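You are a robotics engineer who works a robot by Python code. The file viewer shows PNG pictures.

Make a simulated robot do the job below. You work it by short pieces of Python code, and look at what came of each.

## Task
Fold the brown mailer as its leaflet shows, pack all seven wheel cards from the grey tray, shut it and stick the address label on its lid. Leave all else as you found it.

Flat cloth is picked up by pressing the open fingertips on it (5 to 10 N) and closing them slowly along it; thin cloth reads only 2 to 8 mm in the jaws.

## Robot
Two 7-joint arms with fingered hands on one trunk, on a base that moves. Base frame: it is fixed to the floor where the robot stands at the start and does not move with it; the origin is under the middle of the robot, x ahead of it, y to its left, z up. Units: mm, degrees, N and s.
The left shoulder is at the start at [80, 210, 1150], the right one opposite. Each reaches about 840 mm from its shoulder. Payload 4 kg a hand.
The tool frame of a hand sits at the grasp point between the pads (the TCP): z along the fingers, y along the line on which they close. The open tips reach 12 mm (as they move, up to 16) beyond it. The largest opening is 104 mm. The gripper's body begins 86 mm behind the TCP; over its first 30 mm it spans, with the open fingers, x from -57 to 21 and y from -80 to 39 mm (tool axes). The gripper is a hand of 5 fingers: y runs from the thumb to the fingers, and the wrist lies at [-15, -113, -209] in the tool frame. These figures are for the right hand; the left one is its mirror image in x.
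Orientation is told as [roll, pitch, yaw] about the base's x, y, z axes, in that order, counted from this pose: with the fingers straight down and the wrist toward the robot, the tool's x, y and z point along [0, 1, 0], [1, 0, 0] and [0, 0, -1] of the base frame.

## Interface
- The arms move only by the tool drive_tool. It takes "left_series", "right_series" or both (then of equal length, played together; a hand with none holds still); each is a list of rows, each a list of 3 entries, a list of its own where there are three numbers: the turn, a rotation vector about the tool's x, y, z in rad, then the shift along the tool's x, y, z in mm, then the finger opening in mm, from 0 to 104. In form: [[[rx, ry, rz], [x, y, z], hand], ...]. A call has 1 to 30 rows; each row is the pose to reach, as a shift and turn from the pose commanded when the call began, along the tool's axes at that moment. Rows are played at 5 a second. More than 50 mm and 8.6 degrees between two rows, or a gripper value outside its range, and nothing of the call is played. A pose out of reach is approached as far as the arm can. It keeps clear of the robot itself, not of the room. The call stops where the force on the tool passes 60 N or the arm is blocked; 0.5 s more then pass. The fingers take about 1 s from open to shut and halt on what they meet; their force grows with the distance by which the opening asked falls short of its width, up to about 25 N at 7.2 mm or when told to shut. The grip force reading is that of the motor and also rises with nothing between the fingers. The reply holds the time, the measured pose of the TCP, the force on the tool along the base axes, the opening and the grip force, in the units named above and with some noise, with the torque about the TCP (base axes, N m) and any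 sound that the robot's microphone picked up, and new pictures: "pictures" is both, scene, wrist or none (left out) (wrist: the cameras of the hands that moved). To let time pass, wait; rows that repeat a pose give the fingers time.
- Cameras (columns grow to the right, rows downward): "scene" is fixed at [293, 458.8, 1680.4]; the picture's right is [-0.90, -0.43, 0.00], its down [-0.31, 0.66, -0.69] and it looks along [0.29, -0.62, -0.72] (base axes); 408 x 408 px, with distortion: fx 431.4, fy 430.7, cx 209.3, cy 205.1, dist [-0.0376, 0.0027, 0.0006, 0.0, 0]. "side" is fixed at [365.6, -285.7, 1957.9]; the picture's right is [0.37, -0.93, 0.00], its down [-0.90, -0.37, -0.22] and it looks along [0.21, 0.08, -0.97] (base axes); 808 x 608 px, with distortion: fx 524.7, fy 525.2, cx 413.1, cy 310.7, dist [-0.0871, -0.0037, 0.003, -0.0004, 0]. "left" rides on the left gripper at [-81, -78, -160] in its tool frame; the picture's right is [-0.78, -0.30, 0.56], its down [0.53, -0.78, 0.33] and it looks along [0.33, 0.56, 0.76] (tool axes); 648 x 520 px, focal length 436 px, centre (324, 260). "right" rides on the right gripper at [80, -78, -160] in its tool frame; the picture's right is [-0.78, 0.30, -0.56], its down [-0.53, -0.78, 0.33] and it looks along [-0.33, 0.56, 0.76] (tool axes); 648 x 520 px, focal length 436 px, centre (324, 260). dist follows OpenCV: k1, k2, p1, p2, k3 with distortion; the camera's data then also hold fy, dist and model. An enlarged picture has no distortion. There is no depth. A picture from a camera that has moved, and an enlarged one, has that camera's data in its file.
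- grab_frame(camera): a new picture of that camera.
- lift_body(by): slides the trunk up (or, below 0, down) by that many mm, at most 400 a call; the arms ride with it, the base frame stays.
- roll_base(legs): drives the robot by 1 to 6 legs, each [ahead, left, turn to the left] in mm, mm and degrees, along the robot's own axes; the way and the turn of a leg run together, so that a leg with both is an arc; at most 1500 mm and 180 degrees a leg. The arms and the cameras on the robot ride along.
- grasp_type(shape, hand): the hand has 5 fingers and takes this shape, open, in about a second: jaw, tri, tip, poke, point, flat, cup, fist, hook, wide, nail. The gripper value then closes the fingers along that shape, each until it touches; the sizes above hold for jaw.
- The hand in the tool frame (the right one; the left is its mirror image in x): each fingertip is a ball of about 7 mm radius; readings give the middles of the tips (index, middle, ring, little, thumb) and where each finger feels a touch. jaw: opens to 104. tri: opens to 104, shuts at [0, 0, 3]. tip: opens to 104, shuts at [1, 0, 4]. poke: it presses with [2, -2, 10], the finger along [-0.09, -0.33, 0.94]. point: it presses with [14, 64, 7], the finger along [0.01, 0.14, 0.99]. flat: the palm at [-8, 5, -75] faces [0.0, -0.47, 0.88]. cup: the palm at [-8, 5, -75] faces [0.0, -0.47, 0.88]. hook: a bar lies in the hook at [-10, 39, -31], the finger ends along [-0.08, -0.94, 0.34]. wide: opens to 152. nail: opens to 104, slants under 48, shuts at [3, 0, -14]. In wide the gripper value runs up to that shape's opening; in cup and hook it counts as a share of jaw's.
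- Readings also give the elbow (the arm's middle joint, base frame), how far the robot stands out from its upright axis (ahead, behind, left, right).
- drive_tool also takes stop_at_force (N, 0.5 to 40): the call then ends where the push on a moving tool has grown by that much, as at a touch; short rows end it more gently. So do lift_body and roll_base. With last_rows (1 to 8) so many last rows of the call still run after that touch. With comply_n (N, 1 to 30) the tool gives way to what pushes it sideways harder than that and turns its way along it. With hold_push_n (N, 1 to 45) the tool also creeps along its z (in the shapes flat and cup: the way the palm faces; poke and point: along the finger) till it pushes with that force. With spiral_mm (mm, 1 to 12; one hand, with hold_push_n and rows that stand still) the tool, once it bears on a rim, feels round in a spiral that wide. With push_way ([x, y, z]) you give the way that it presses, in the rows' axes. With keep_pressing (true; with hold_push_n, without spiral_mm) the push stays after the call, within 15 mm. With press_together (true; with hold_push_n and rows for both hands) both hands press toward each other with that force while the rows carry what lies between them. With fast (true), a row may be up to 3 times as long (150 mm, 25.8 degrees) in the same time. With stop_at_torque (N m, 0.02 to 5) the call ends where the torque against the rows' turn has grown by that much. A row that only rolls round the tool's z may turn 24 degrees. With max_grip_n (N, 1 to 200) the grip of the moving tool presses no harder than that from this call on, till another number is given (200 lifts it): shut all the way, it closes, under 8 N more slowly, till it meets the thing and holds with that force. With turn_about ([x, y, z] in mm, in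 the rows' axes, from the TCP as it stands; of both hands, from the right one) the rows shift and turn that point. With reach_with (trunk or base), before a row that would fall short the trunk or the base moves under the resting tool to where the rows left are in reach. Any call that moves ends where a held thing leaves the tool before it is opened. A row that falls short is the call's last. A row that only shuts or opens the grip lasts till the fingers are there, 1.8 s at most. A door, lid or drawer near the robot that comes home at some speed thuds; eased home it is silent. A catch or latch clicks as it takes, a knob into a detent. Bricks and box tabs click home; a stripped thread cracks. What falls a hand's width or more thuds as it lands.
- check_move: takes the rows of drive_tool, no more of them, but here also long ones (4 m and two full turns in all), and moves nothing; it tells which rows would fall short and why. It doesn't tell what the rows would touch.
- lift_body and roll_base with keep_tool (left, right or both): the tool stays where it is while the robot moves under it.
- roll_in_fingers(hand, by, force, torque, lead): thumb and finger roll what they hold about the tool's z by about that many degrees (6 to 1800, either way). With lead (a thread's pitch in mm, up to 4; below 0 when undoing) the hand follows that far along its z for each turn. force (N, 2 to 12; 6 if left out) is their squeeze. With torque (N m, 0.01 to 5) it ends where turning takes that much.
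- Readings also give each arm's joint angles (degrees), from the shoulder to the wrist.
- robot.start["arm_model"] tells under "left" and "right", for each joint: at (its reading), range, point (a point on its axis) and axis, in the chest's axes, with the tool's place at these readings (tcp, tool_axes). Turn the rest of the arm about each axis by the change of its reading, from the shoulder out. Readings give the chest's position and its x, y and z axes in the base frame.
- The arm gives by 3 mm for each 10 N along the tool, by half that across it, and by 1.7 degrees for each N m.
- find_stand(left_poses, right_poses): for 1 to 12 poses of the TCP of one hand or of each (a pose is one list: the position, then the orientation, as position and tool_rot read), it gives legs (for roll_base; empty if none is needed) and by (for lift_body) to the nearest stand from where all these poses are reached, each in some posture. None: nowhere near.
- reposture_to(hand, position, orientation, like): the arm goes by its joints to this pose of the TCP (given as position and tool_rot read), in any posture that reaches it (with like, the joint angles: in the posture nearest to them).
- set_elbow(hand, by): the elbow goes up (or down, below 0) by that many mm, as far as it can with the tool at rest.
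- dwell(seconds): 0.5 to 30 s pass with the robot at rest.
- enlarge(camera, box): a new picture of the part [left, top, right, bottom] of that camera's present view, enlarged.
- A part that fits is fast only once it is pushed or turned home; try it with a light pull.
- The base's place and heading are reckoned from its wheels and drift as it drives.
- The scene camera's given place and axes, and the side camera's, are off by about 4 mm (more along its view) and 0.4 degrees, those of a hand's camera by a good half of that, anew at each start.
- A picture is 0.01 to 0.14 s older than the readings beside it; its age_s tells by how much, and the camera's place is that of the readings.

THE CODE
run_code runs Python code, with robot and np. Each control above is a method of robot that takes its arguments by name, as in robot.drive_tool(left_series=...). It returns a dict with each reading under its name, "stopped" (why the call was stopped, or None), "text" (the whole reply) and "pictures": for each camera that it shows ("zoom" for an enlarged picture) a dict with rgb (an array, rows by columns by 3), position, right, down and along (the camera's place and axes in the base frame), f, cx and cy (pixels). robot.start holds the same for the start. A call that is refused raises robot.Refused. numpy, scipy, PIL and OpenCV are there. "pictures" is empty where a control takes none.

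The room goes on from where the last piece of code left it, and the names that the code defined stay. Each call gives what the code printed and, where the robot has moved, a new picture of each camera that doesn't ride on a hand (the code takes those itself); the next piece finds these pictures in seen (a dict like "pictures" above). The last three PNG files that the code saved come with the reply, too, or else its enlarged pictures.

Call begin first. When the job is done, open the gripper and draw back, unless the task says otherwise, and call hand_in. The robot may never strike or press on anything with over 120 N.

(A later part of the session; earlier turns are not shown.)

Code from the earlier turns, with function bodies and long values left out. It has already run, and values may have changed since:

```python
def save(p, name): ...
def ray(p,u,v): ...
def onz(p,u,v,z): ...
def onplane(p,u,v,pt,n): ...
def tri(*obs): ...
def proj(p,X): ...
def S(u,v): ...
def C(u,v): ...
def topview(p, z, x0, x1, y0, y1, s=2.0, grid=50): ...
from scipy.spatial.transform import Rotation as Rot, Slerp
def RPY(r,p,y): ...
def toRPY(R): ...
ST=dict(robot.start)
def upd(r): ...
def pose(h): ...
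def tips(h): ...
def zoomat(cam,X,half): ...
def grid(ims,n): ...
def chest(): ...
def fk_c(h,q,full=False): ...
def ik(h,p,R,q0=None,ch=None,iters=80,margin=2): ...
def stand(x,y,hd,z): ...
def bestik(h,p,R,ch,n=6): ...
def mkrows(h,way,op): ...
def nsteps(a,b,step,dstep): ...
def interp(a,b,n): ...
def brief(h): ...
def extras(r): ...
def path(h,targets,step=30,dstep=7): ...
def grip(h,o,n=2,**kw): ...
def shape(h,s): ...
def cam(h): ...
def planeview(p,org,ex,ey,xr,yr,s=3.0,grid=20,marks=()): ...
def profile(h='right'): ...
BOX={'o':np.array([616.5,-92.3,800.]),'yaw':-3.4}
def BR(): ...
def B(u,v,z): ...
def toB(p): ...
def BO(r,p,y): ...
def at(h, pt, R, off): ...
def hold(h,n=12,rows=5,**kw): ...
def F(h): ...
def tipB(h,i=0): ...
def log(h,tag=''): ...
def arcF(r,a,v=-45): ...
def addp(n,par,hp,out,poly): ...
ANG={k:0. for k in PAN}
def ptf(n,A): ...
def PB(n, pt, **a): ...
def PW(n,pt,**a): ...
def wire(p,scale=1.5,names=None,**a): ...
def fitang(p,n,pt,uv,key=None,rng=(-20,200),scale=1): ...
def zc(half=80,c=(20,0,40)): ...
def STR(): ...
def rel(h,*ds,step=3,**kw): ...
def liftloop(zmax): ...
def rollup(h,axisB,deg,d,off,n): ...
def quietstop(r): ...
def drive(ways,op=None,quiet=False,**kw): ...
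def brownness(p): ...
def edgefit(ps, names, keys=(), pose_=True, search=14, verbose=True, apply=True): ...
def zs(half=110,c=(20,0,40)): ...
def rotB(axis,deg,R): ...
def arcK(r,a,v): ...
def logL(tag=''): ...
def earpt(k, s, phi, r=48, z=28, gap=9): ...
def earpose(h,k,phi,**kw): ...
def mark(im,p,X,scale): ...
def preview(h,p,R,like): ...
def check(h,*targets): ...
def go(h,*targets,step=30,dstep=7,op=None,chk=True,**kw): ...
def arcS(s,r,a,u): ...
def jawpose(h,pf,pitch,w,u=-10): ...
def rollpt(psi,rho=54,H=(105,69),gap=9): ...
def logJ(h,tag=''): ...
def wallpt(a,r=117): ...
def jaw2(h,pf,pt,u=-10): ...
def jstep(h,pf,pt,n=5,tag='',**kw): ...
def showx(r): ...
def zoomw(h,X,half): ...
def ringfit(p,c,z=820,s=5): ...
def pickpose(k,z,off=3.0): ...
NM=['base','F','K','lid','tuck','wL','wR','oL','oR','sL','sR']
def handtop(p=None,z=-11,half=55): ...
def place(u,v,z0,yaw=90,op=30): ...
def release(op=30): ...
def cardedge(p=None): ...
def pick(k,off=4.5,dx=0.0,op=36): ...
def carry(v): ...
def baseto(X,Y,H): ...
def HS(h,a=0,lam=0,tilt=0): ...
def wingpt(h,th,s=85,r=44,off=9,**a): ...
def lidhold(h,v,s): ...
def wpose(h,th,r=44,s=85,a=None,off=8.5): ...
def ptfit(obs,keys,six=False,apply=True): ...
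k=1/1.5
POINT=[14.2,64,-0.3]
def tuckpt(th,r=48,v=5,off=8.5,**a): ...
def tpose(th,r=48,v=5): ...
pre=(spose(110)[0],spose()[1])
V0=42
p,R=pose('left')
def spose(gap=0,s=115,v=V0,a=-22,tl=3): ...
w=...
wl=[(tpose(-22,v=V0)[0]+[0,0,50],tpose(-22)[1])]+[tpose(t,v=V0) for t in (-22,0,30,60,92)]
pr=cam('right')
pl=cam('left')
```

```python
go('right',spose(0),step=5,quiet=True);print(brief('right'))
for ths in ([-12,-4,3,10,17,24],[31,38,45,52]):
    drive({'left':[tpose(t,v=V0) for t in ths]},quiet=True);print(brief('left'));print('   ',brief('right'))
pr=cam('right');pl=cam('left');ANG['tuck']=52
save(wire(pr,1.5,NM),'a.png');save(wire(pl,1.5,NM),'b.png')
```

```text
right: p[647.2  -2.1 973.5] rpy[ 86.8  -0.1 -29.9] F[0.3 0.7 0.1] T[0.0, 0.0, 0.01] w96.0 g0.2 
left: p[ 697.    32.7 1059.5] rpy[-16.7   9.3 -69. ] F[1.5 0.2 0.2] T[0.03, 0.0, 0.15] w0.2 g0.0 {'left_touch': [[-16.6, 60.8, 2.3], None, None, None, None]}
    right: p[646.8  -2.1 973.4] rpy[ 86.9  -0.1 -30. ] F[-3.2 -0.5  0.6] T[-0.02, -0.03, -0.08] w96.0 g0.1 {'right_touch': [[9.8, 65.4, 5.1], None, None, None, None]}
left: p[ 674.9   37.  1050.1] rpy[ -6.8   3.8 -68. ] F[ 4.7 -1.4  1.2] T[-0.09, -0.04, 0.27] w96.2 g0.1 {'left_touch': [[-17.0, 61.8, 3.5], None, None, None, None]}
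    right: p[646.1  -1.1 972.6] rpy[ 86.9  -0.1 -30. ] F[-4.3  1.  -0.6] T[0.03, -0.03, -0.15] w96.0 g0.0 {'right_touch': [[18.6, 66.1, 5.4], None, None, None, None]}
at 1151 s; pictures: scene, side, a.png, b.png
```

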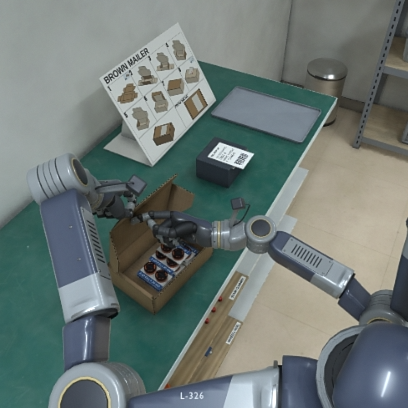

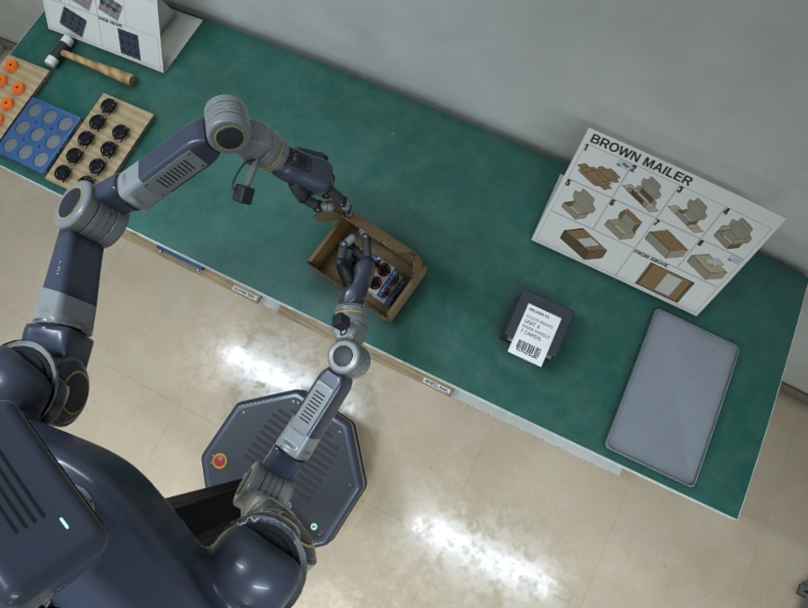

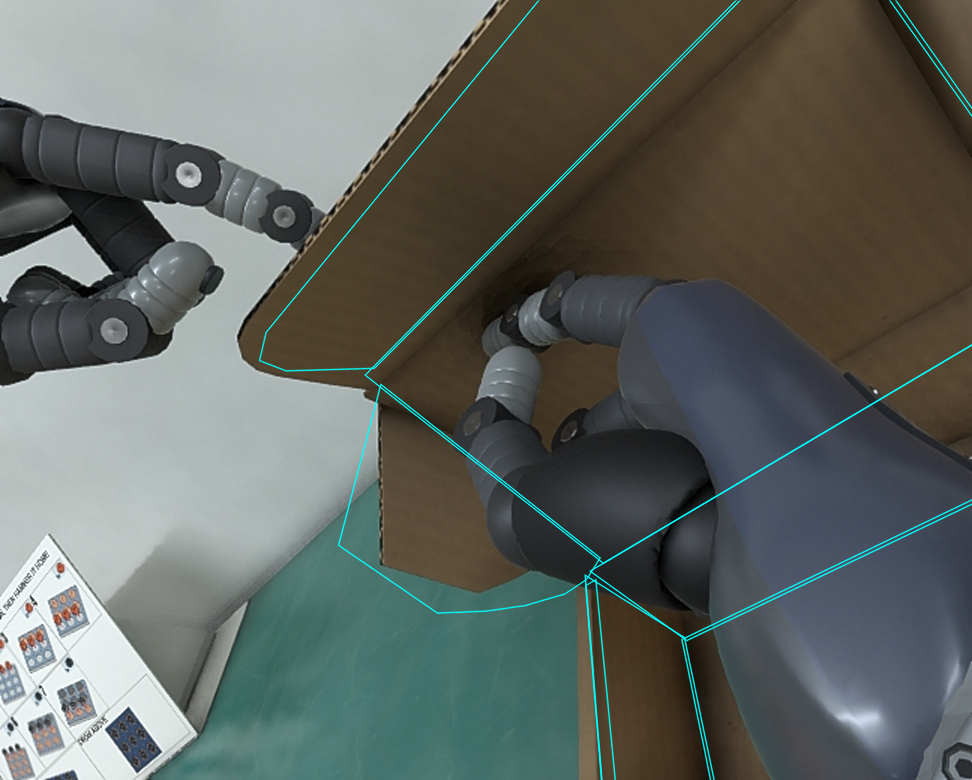

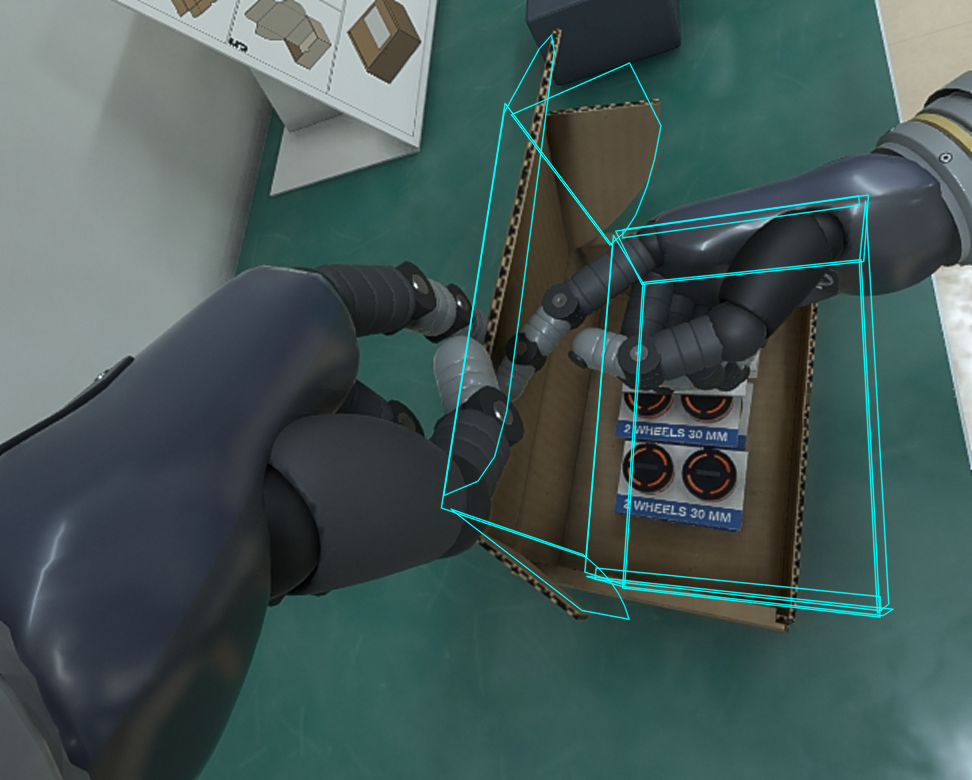

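```python
pz=zs();pc=zoomat('scene',B(30,0,100),75)
obs=[(pl,'base',(-71,108,70),np.array([790,628])*k),(pl,'wL',(245,157,0),np.array([585,617])*k),(pl,'wR',(245,-157,0),np.array([658,101])*k),(pl,'tuck',(329,-87,0),np.array([557,35])*k),(pl,'wR',(266,-98,0),np.array([546,113])*k),
(pr,'wL',(245,157,0),np.array([383,565])*k),(pr,'wL',(198,157,0),np.array([480,592])*k),(pr,'lid',(273,98,0),np.array([366,392])*k),(pr,'tuck',(329,87,0),np.array([243,360])*k),(pr,'wR',(160,-98,0),np.array([925,105])*k)]
BOX['o'][0]+=30;ANG['lid']=15;ANG['tuck']=30
ptfit(obs[:-1],('lid','wL','wR','tuck'))
save(wire(pc,2,NM),'a.png');save(wire(pl,1.5,NM),'b.png');save(wire(pz,1.2,NM),'c.png')
```

```text
pose [657.  -60.1 -11.9  -0.   -0.    0. ] {'lid': np.float64(16.7), 'wL': np.float64(64.7), 'wR': np.float64(59.9), 'tuck': np.float64(19.0)} res [-1. -3.  1. -1. -0. -0.  4. -2. -3.  4.  0. -2. -2. -1. -3.  1. -3. -3.]
at 1151 s; pictures: a.png, b.png, c.png
```

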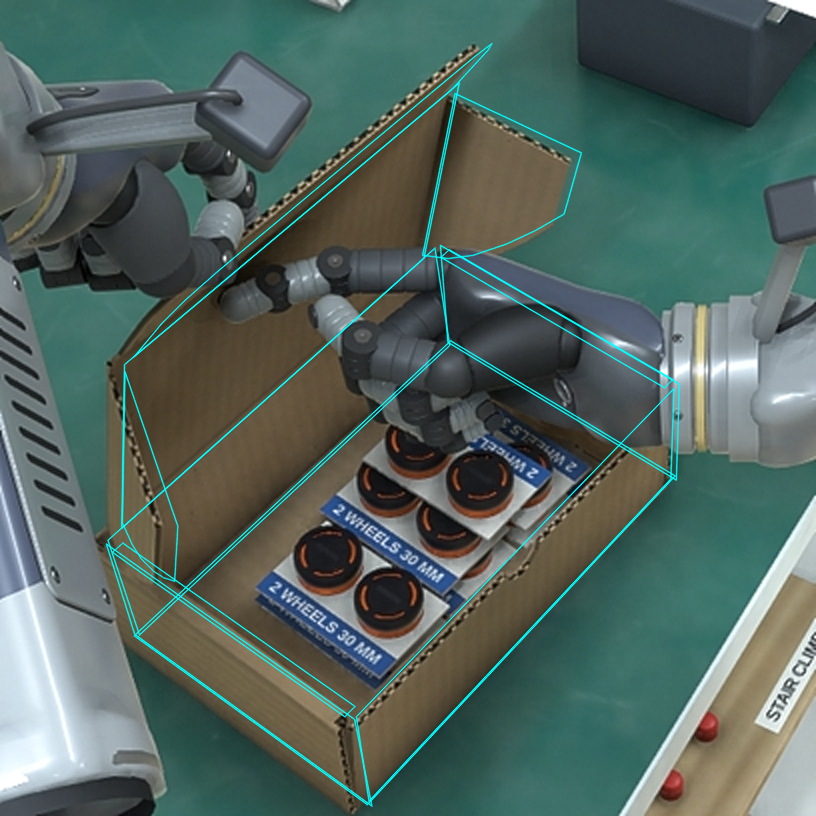

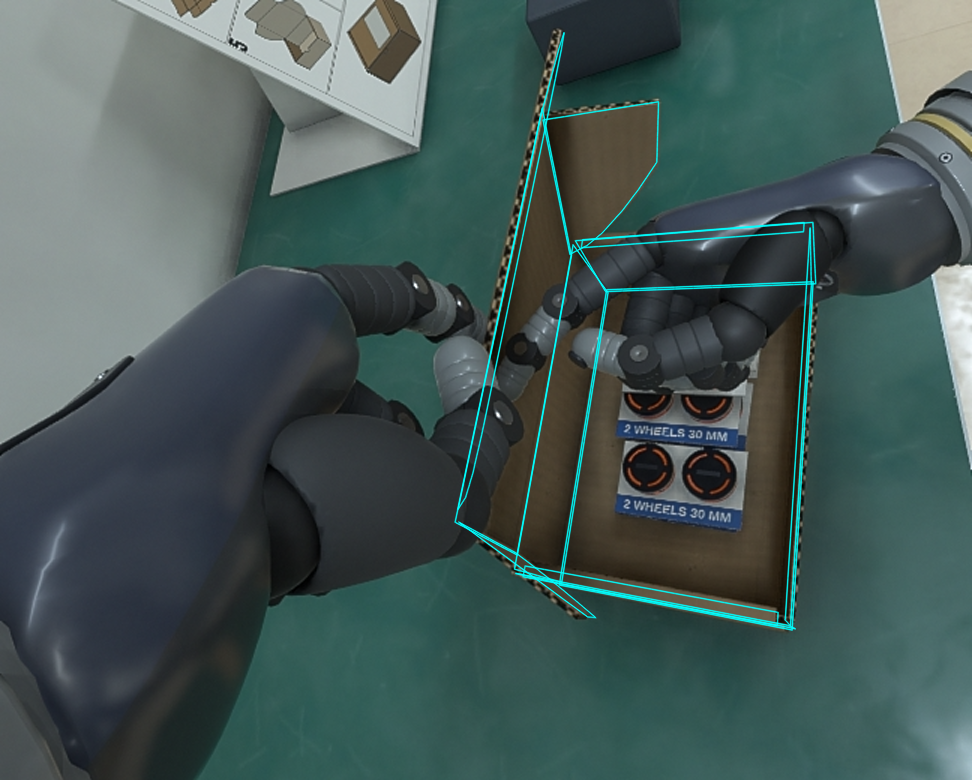

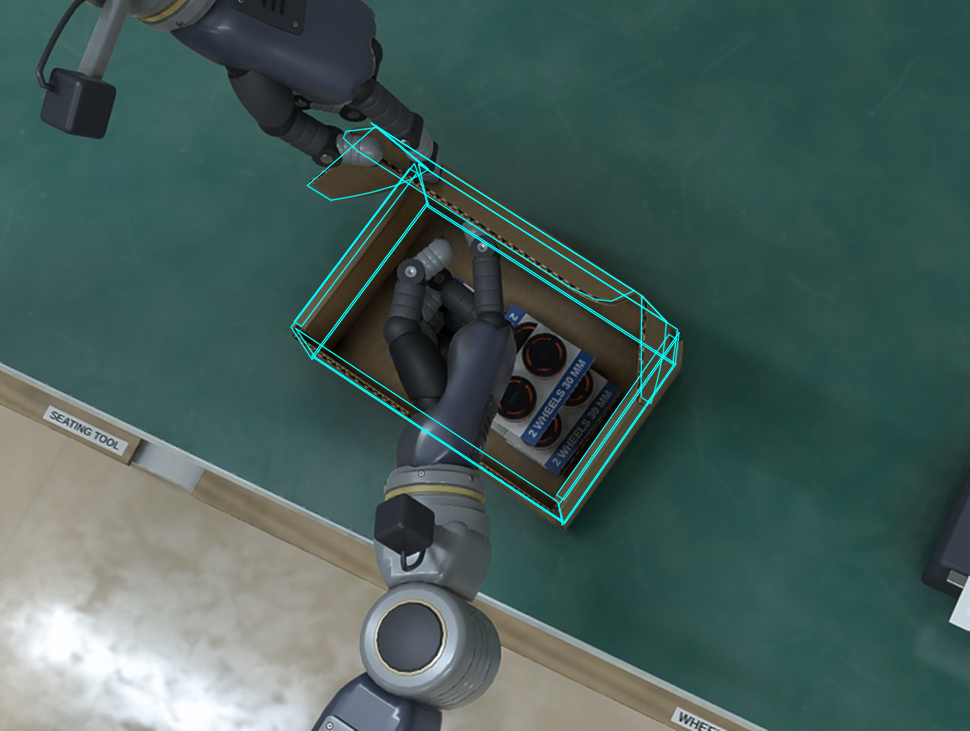

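```python
def onpanel(n,X,**a):
    R,t=ptf(n,{**ANG,**a});return R.T@(toB(X)-t)
tl_=tips('left')[0];tr_=tips('right')[0]
print('pusher',onpanel('tuck',tl_).round(1),'support',onpanel('lid',tr_).round(1))
RL=pose('left')[1];RR=pose('right')[1]
def tpose2(lam,th,r=48,v=V0):
    lean=np.interp(lam+th,[0,30,70],[22,18,0])
    R=BR()@Rot.from_rotvec([0,np.radians(lean),0]).as_matrix()@RPY(0,0,-57)
    return at('left',tuckpt(th,r,v,lid=lam),R,POINT)
def spose2(lam,s,v=V0,tl=3): return at('right',PW('lid',[[138+s,v,6.5]],lid=lam)[0],HS('right',-19,0,tl),POINT)
print(toB(tpose2(17,25)[0]+tpose2(17,25)[1]@[-14.2,64,-.3]),toB(tl_),toB(spose2(17,115)[0]+spose2(17,115)[1]@POINT),toB(tr_))
```

```text
pusher [322.3  38.8  -9. ] support [258.7  38.    8.5]
[ 17.2  42.  241.4] [ 21.2  38.8 244.4] [ 38.   42.  177.2] [ 35.2  38.  182.4]
at 1151 s; pictures: none, as the robot has not moved
```

```python
drive({'left':[tpose2(17,t,49,39) for t in (24,30,36,42,48,54,54)]},quiet=True);print(brief('left'));print('   ',brief('right'))
pr=cam('right');pl=cam('left');pc=zoomat('scene',B(30,0,100),75);ANG['tuck']=54
save(wire(pr,1.5,NM),'a.png');save(wire(pl,1.5,NM),'b.png');save(wire(pc,2,NM),'c.png')
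```

```text
left: p[ 654.3   42.6 1026.2] rpy[ -0.4  -0.5 -68.9] F[ 4.7 -1.2  2.8] T[-0.21, -0.02, 0.28] w0.3 g0.2 {'left_touch': [[-16.4, 62.7, 5.4], None, None, None, None]}
    right: p[646.6  -0.2 970.6] rpy[ 86.8   0.  -29.8] F[-4.2  0.8 -0.1] T[0.02, 0.07, -0.05] w96.0 g0.1 {'right_touch': [[18.6, 69.2, 4.6], None, None, None, None]}
at 1153 s; pictures: scene, side, a.png, b.png, c.png
```

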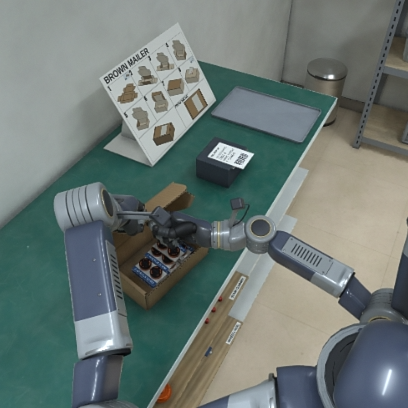

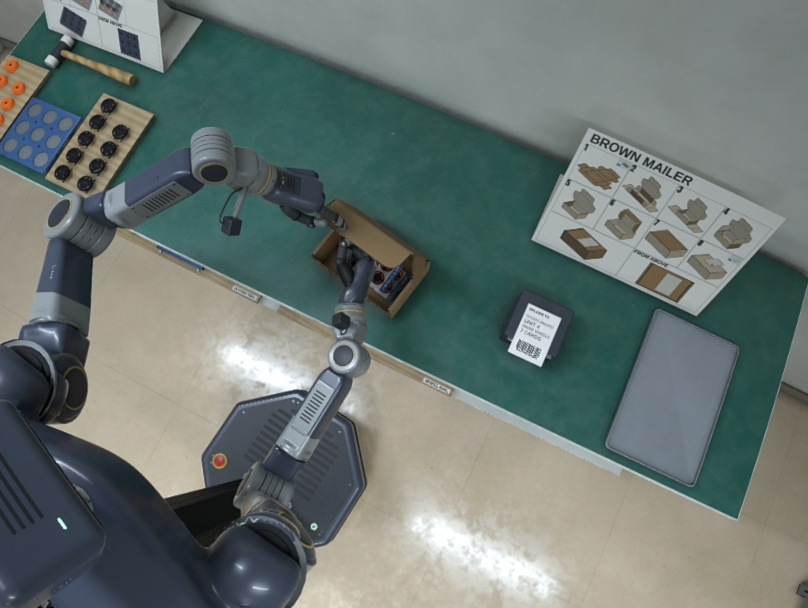

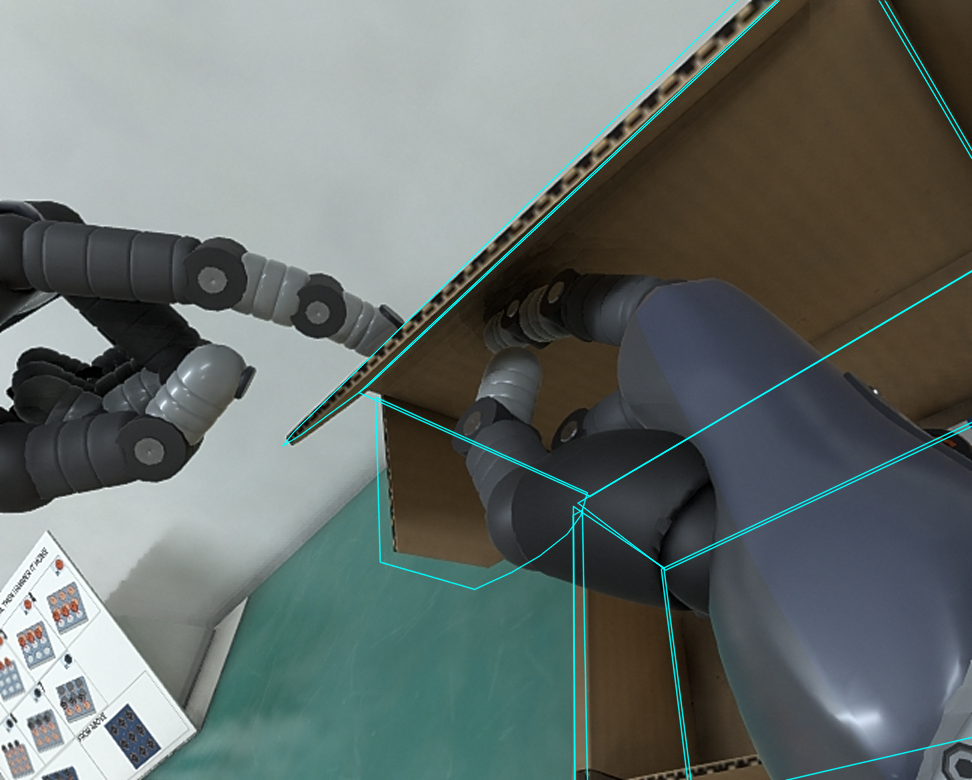

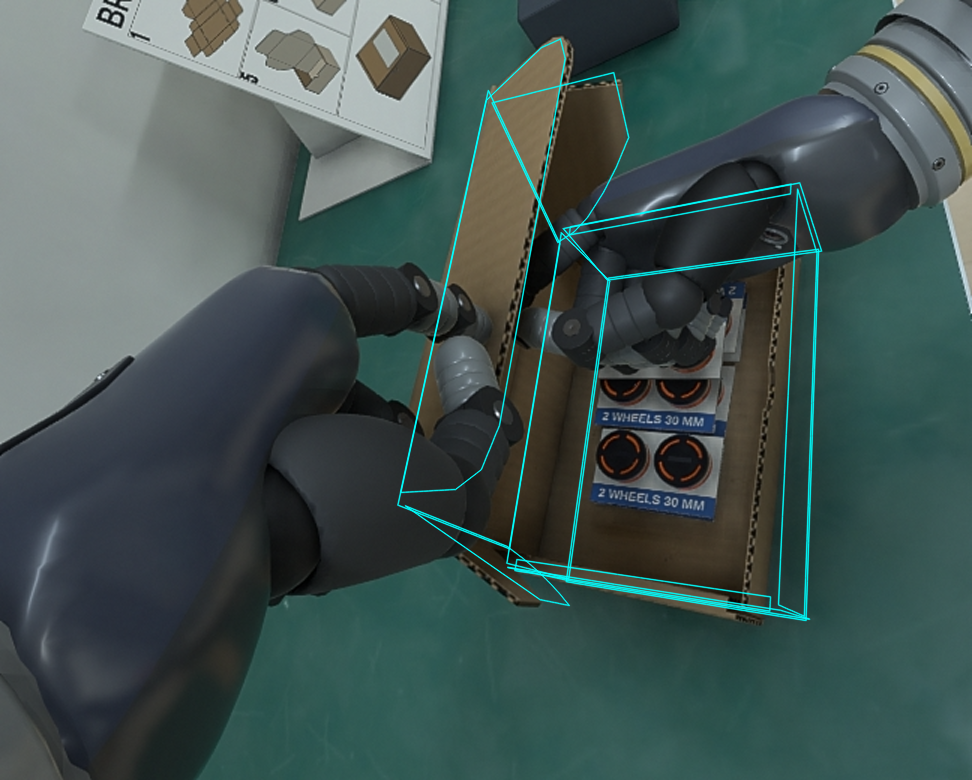

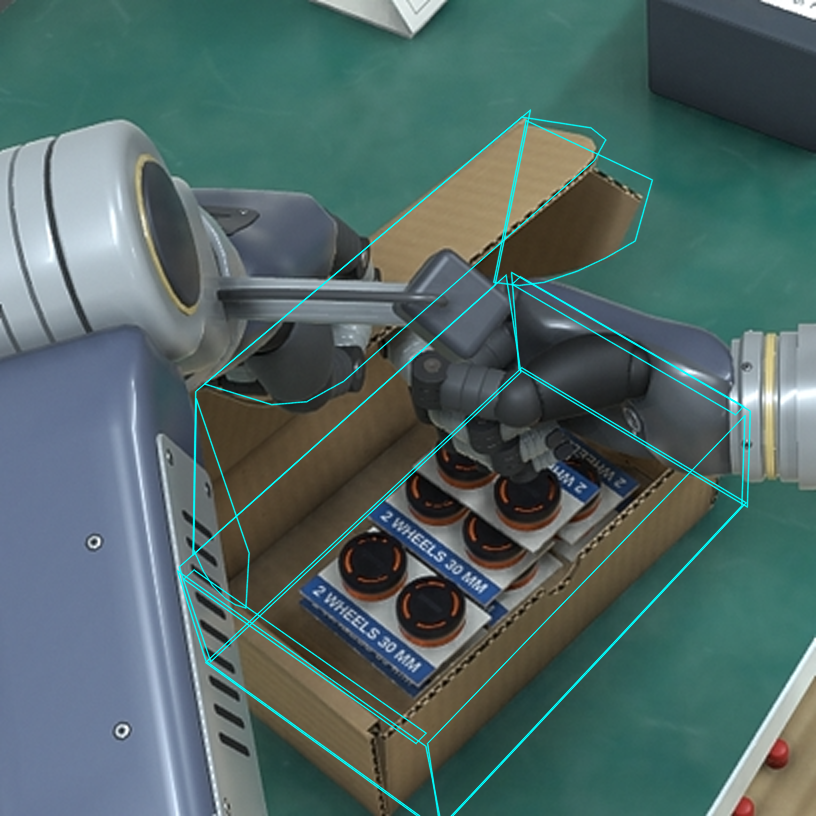

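```python
obs=[(pl,'base',(-71,108,70),np.array([735,620])*k),(pl,'wL',(245,157,0),np.array([517,603])*k),(pl,'wR',(245,-157,0),np.array([617,82])*k),(pl,'tuck',(329,-87,0),np.array([568,42])*k),(pl,'lid',(273,-98,0),np.array([493,90])*k),
(pr,'wL',(245,157,0),np.array([396,551])*k),(pr,'tuck',(329,87,0),np.array([288,443])*k),(pl,'base',(-71,108,0),np.array([762,624])*k),(pl,'base',(68,100.5,0),np.array([538,567])*k)]
BOX['o'][0]+=12;ANG['lid']=23;ANG['tuck']=48
ptfit(obs,('lid','wL','wR','tuck'))
tl_=tips('left')[0];tr_=tips('right')[0]
print('pusher',onpanel('tuck',tl_).round(1),'support',onpanel('lid',tr_).round(1))
save(wire(pr,1.5,NM),'a.png');save(wire(pl,1.5,NM),'b.png')
```

```text
pose [671.2 -60.4 -14.9   0.    0.   -0. ] {'lid': np.float64(22.3), 'wL': np.float64(63.9), 'wR': np.float64(55.8), 'tuck': np.float64(46.8)} res [-2. -3.  2.  2.  0. -0. -1.  4.  3.  3.  0. -2.  1. -2.  4.  1.  4. -2.]
pusher [326.3  36.1  -8.8] support [263.   34.9  10.3]
at 1153 s; pictures: a.png, b.png
```

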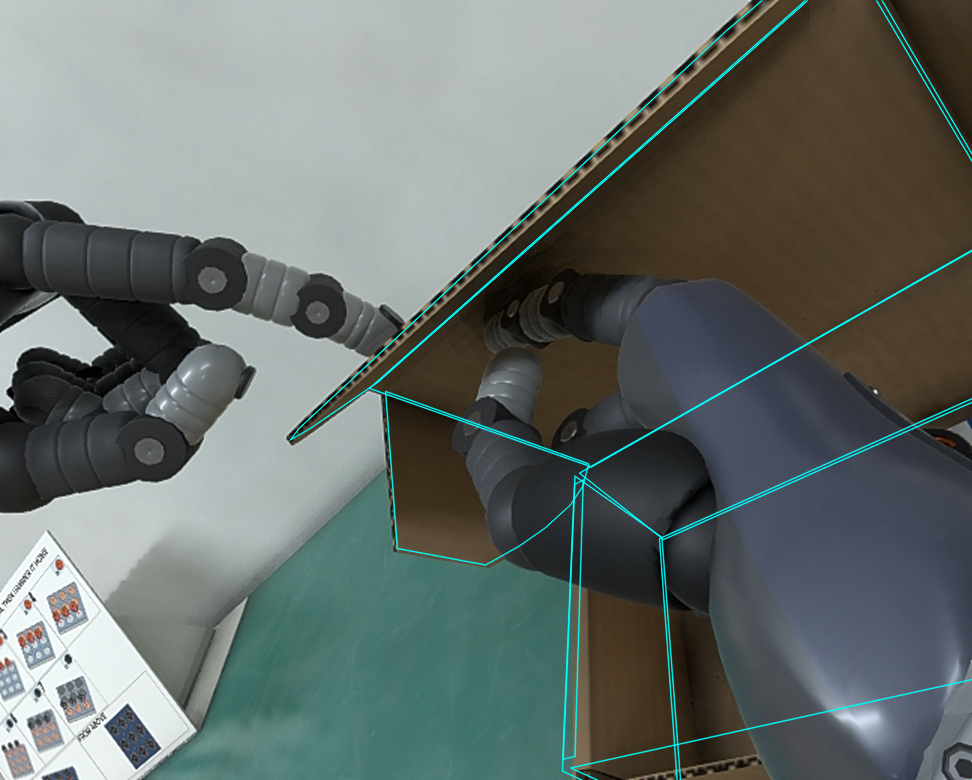

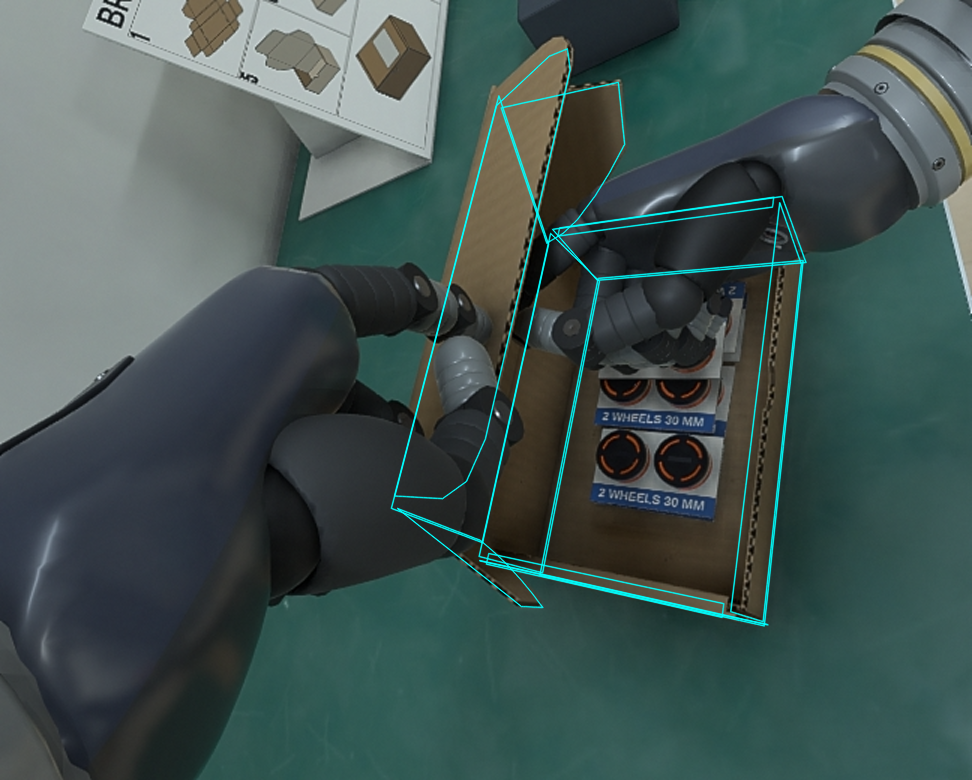

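```python
RL=pose('left')[1];RR=pose('right')[1]
def t3(lam,th,r,v=36): return at('left',tuckpt(th,r,v,off=7.3,lid=lam),RL,POINT)
def s3(lam,s,v=35,off=10): return at('right',PW('lid',[[138+s,v,off]],lid=lam)[0],RR,POINT)
seq=[(21,50,52.5,123),(19.5,54,52,121),(18,58,51,119),(16,63,50,117),(14,68,49,115),(12,73,48,113),(12,73,48,113)]
drive({'left':[t3(l,t,r) for l,t,r,s in seq],'right':[s3(l,s) for l,t,r,s in seq]},quiet=True);print(brief('left'));print('   ',brief('right'))
pr=cam('right');pl=cam('left');pc=zoomat('scene',B(30,0,100),75);ANG['tuck']=73;ANG['lid']=12
save(wire(pr,1.5,NM),'a.png');save(wire(pl,1.5,NM),'b.png');save(wire(pc,2,NM),'c.png')
```

```text
left: p[ 674.8   35.3 1017.8] rpy[ -0.5  -0.5 -69.3] F[ 1.3 -1.   4.2] T[-0.27, -0.05, 0.1] w96.1 g0.0 {'left_touch': [[-16.7, 62.2, 6.4], None, None, None, None]}
    right: p[667.1  -7.6 967.4] rpy[ 86.9   0.  -29.8] F[-3.   0.8  0.5] T[-0.02, 0.01, -0.07] w0.0 g0.1 {'right_touch': [[19.9, 69.6, 4.1], None, None, None, None]}
at 1155 s; pictures: scene, side, a.png, b.png, c.png
```

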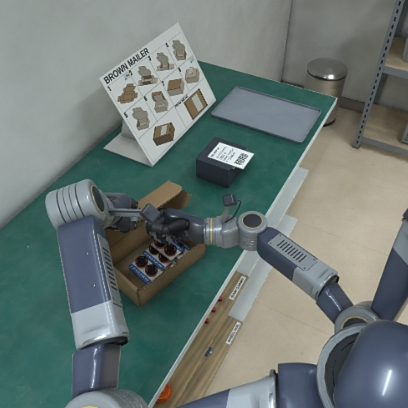

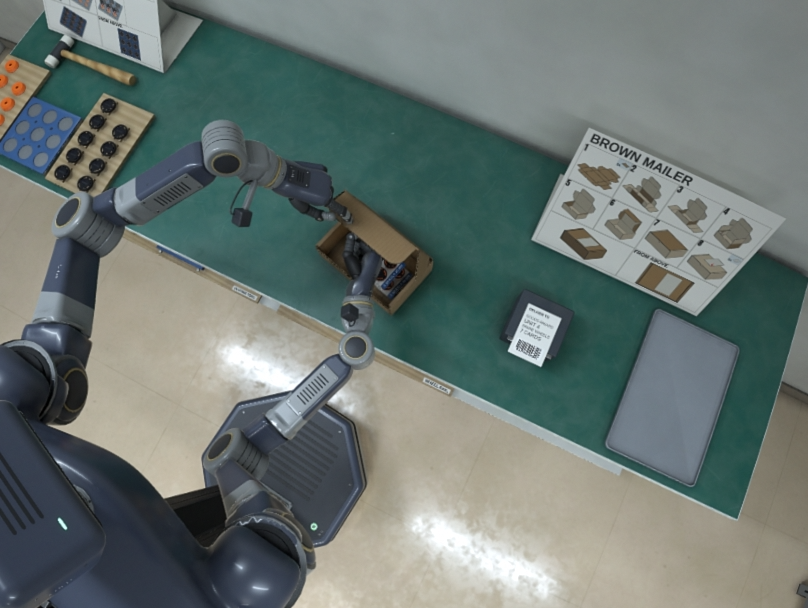

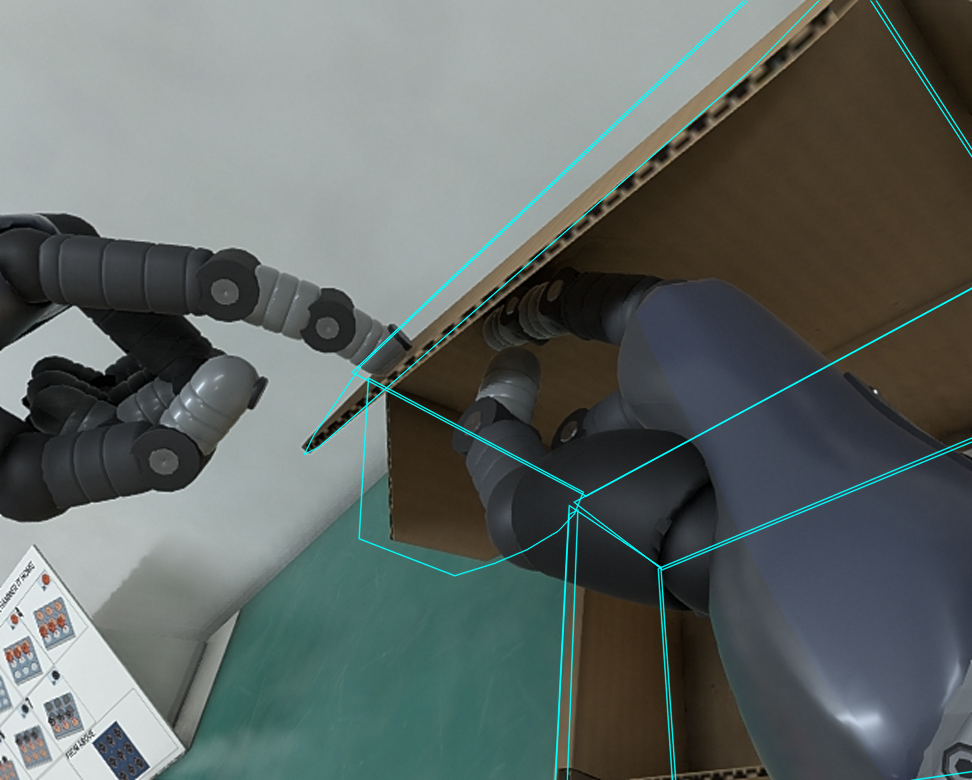

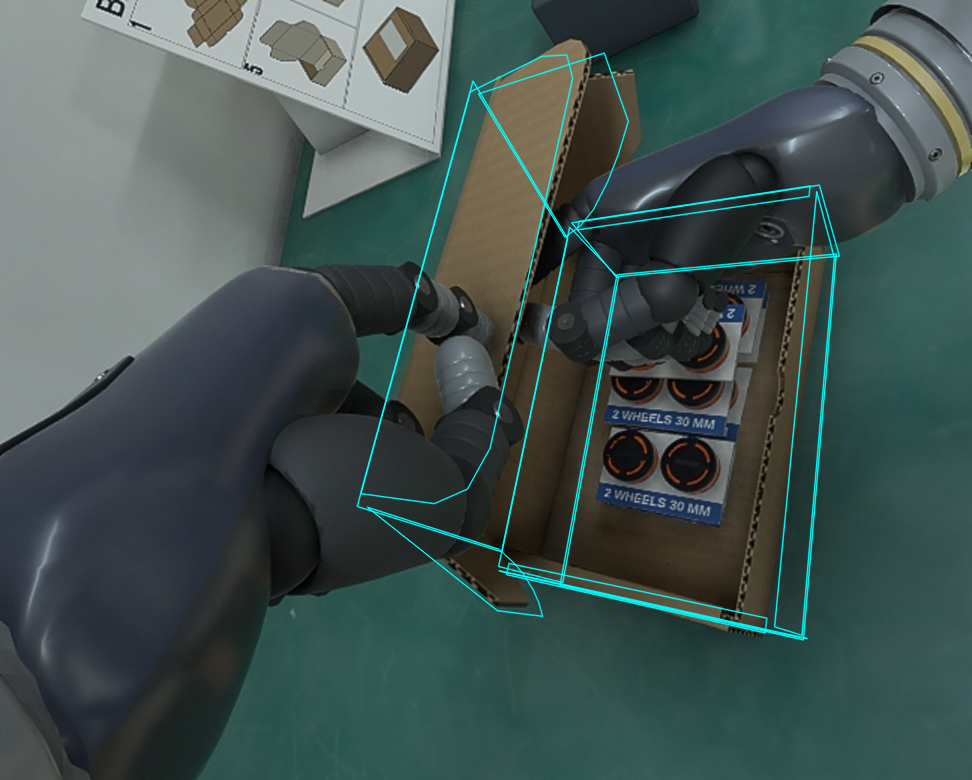

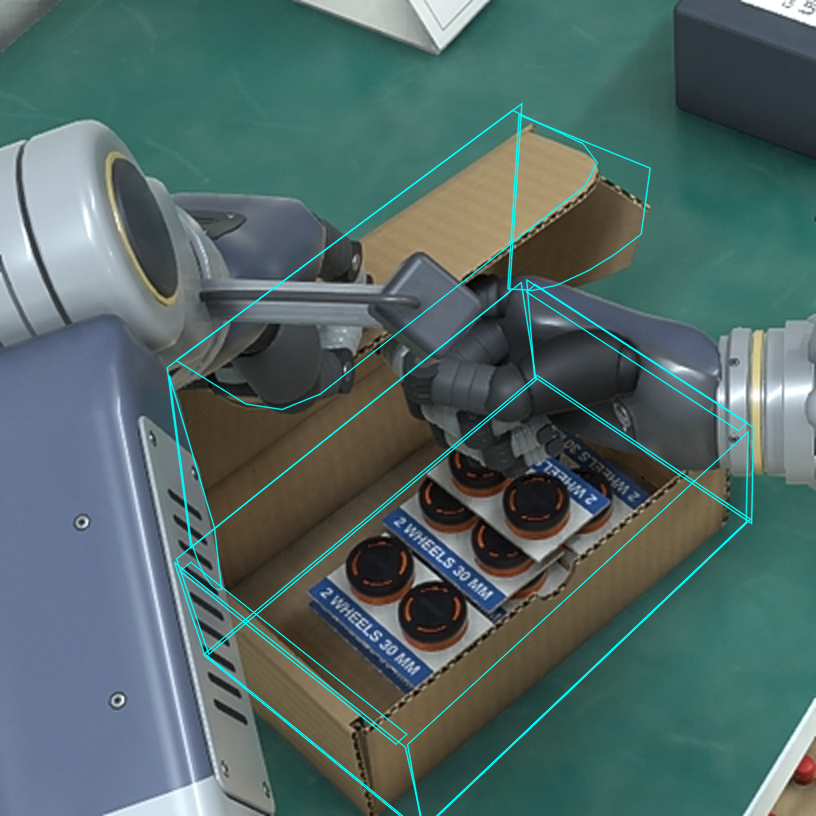

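```python
pz=zs(100,(0,0,50))
save(pz,'a.png');save(zoomat('scene',B(0,0,60),80),'b.png')
obs=[(pl,'base',(-71,108,70),np.array([730,633])*k),(pl,'wL',(245,157,0),np.array([497,604])*k),(pl,'wR',(245,-157,0),np.array([633,71])*k),(pl,'tuck',(329,-87,0),np.array([586,43])*k),
(pr,'wL',(245,157,0),np.array([391,540])*k),(pr,'tuck',(329,87,0),np.array([304,449])*k),(pl,'base',(-71,108,0),np.array([760,635])*k),(pl,'base',(68,100.5,0),np.array([541,558])*k),
(pc,'base',(-71,106,70),np.array([358+8,724+6])/2),(pc,'base',(-71,106,0),np.array([372+8,815+6])/2),(pc,'lid',(273,-98,0),np.array([531+6,126+2])/2),(pc,'wR',(245,-157,0),np.array([649+10,207-4])/2)]
ptfit(obs,('lid','wL','wR','tuck'),six=True,apply=False)
ptfit(obs,('lid','wL','wR','tuck'),apply=False)
```

```text
pose [685.8 -65.2 -18.9  -5.2  -0.3  -2.2] {'lid': np.float64(17.6), 'wL': np.float64(65.4), 'wR': np.float64(59.3), 'tuck': np.float64(57.0)} res [-0. -1.  1.  2. -0.  1. -1.  4.  1. -3. -2. -0.  1.  2. -2.  0.  1.  1.  2. -2.  4. -2.  1. -0.]
pose [683.3 -63.2 -18.7  -0.   -0.   -0. ] {'lid': np.float64(19.8), 'wL': np.float64(66.9), 'wR': np.float64(60.8), 'tuck': np.float64(59.3)} res [-3. -0.  2. -0. -0.  0.  1.  3. -2. -3. -4.  1.  3.  4. -1.  2.  0. -4.  3. -4.  4. -4.  1. -0.]
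at 1155 s; pictures: a.png, b.png
```

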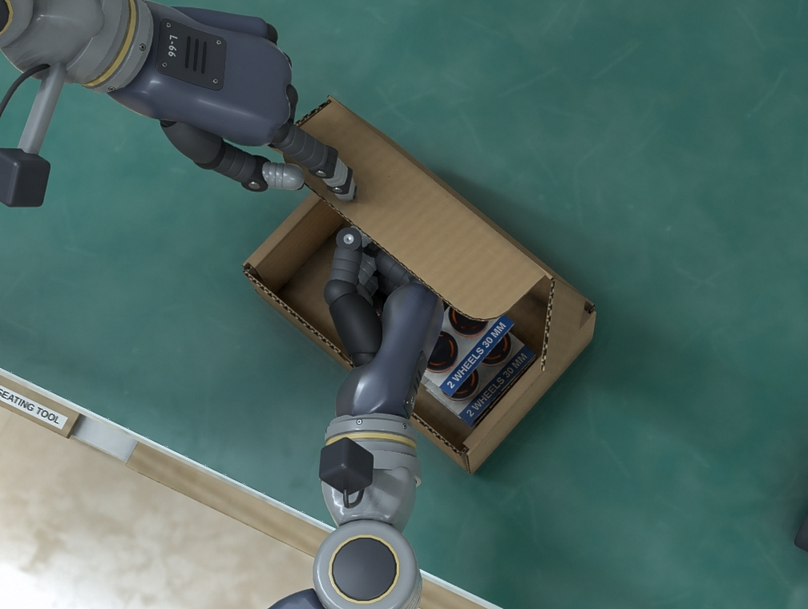

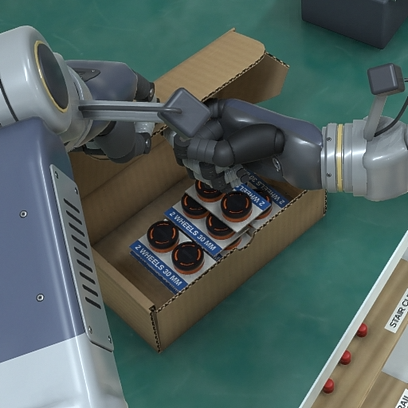

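```python
ptfit(obs,('lid','wL','wR','tuck'))
p,R=pose('right')
go('right',(p+BR()@[-25,-5,-8],R),step=4,quiet=True);print(brief('left'));print('   ',brief('right'))
p,R=pose('right')
w=[(p+BR()@[-60,-50,-5],R),(p+BR()@[-70,-130,10],R)]
print(check('right',*w))
go('right',*w,step=25,quiet=True)
pr=cam('right');pl=cam('left');pz=zs(100,(0,0,50))
save(wire(pr,1.5,NM),'a.png');save(wire(pl,1.5,NM),'b.png');save(wire(pz,1.2,NM),'c.png');print(brief('left'),ST['right_joint angles'])
```

```text
pose [683.3 -63.2 -18.7  -0.   -0.   -0. ] {'lid': np.float64(19.8), 'wL': np.float64(66.9), 'wR': np.float64(60.8), 'tuck': np.float64(59.3)} res [-3. -0.  2. -0. -0.  0.  1.  3. -2. -3. -4.  1.  3.  4. -1.  2.  0. -4.  3. -4.  4. -4.  1. -0.]
left: p[ 674.2   38.4 1018. ] rpy[ -0.4  -0.3 -69.5] F[-0.7 -0.3  4.2] T[-0.24, -0.04, -0.01] w0.1 g0.0 {'left_touch': [[-13.9, 60.8, 6.1], None, None, None, None]}
    right: p[643.2  -4.9 959.7] rpy[ 86.9  -0.1 -29.9] F[-0.9  0.  -0.1] T[-0.04, -0.01, 0.0] w96.0 g0.0 
every row is in reach
left: p[ 674.3   37.9 1017.7] rpy[ -0.4  -0.3 -69.5] F[-0.4  0.5  3.4] T[-0.18, -0.05, 0.04] w96.1 g0.0 {'left_touch': [[-14.4, 61.7, 5.3], None, None, None, None]} [75.0, -25.1, -48.5, 109.2, 67.9, -63.1, 1.2]
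at 1159 s; pictures: scene, side, a.png, b.png, c.png
```

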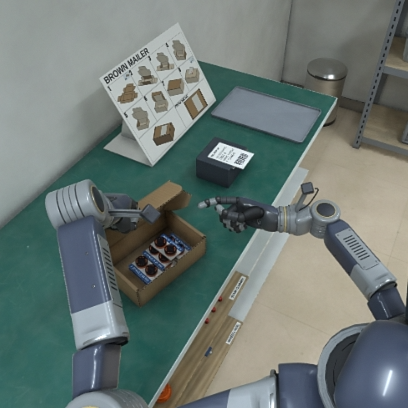

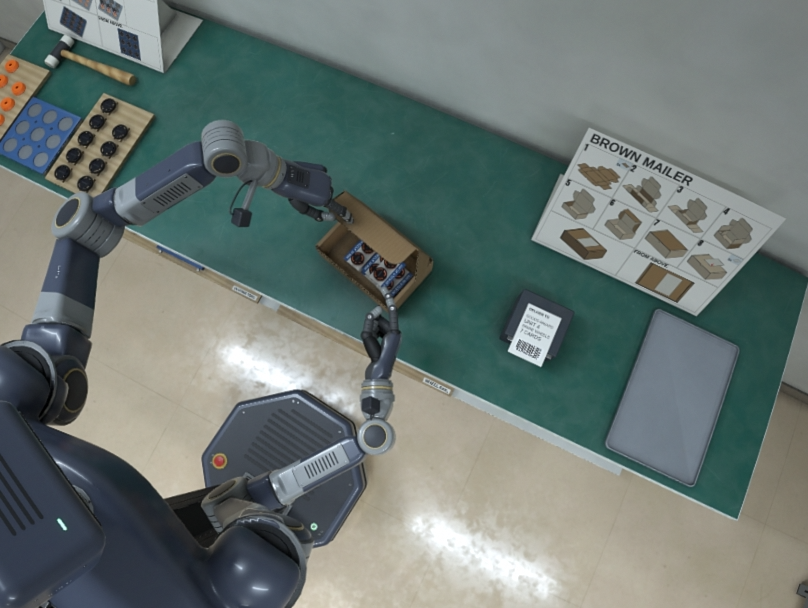

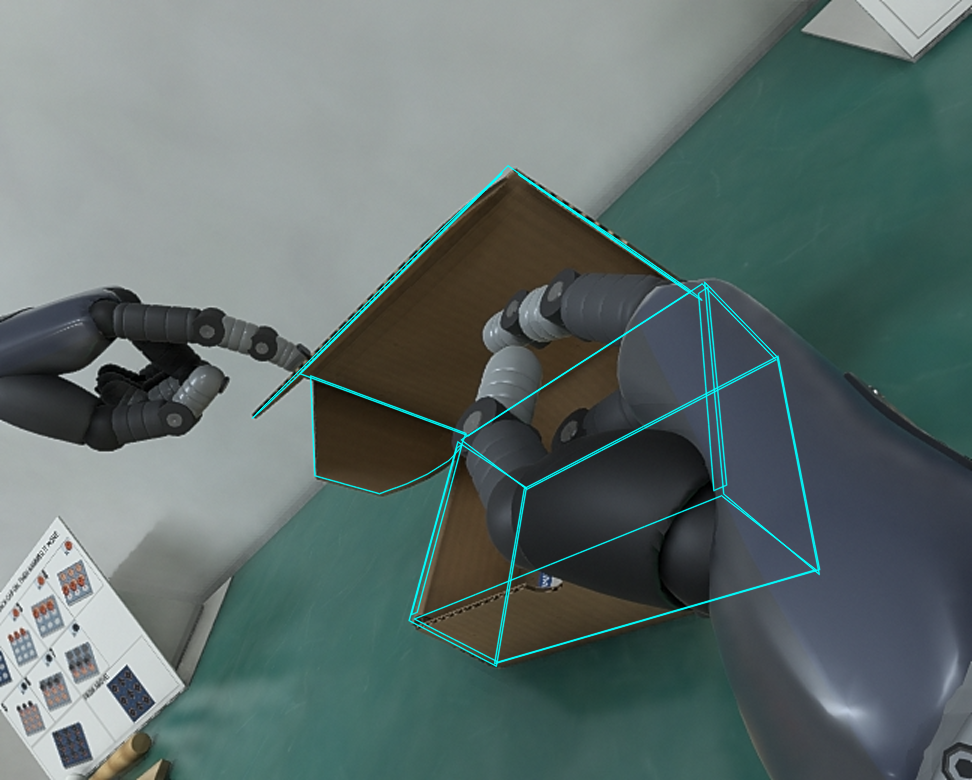

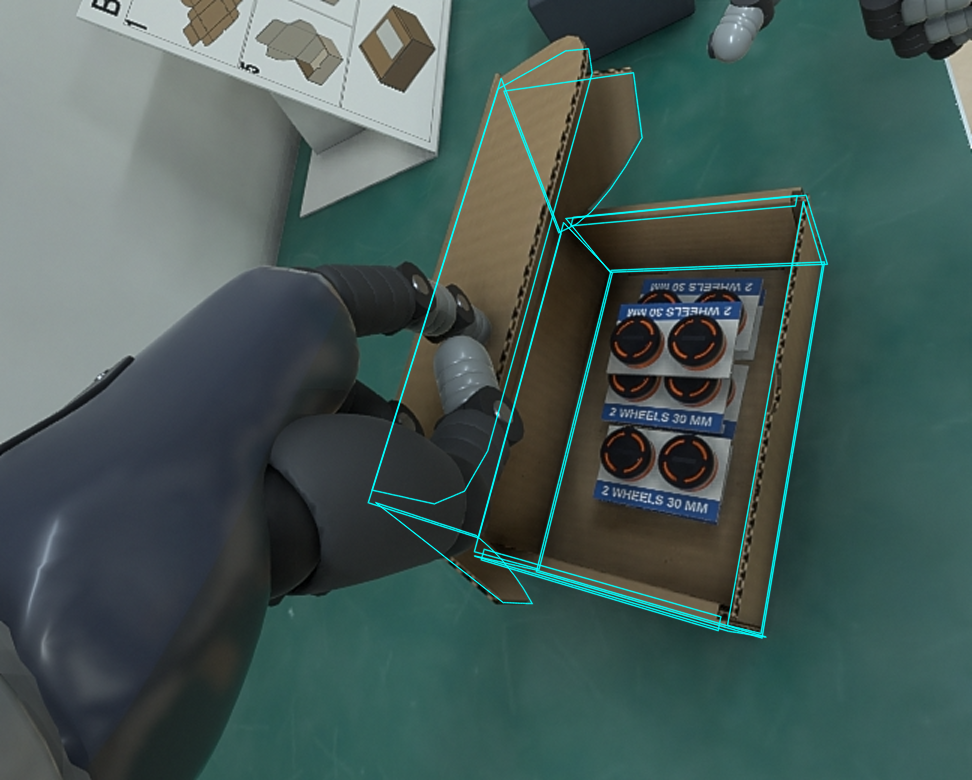

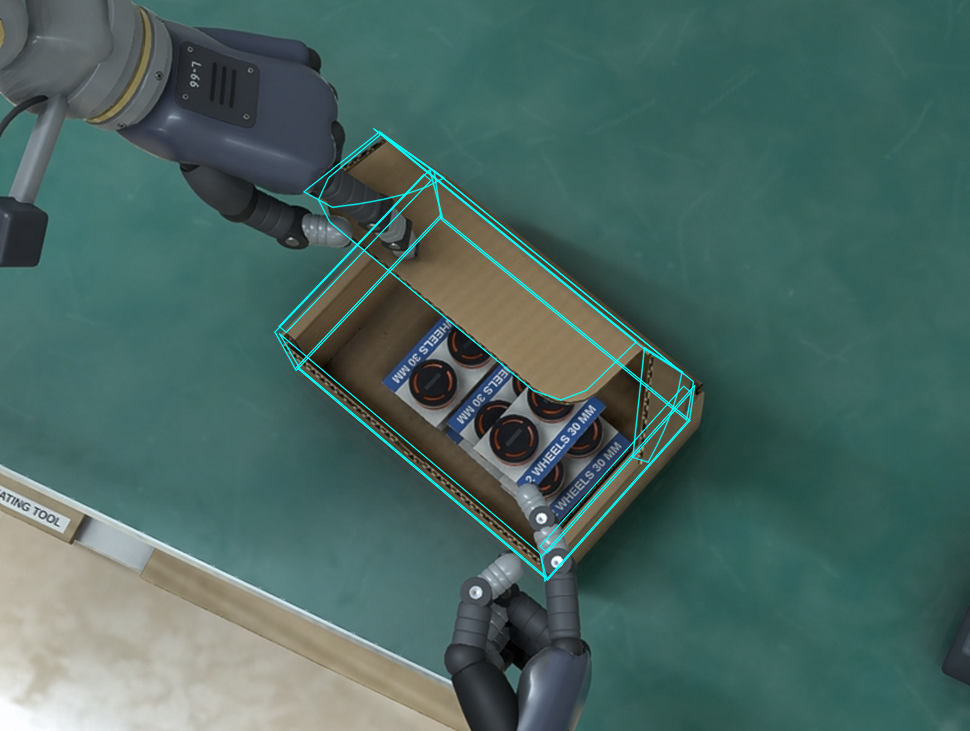

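```python
tl_=tips('left')[0];q=onpanel('tuck',tl_);print(q.round(1))
r0=q[0]-273;v0=q[1]
drive({'left':[t3(19.5,t,r0,v0) for t in (63,67,71,75,79,79)]},quiet=True);print(brief('left'))
pr=cam('right');ANG['tuck']=79;ANG['lid']=19.5
save(wire(pr,1.5,NM),'a.png')
drive({'left':[t3(19,t,r0,v0) for t in (83,87,91,93,93)]},quiet=True);print(brief('left'))
pr=cam('right');pl=cam('left');ANG['tuck']=93;ANG['lid']=19
save(wire(pr,1.5,NM),'b.png');save(wire(pl,1.5,NM),'c.png')
```

```text
[321.6  35.2  -7.9]
left: p[ 670.7   38.6 1002.3] rpy[ -0.3  -0.5 -69.1] F[-0.6  1.   3.4] T[-0.29, -0.05, -0.04] w0.0 g0.1 {'left_touch': [[-13.4, 64.0, 4.9], None, None, None, None]}
left: p[672.5  37.5 990.5] rpy[ -0.7  -0.9 -68.8] F[-0.2  0.3  4. ] T[-0.26, -0.09, -0.1] w0.0 g0.0 {'left_touch': [[-10.4, 70.1, 4.4], None, None, None, None]}
at 1162 s; pictures: scene, side, a.png, b.png, c.png
```

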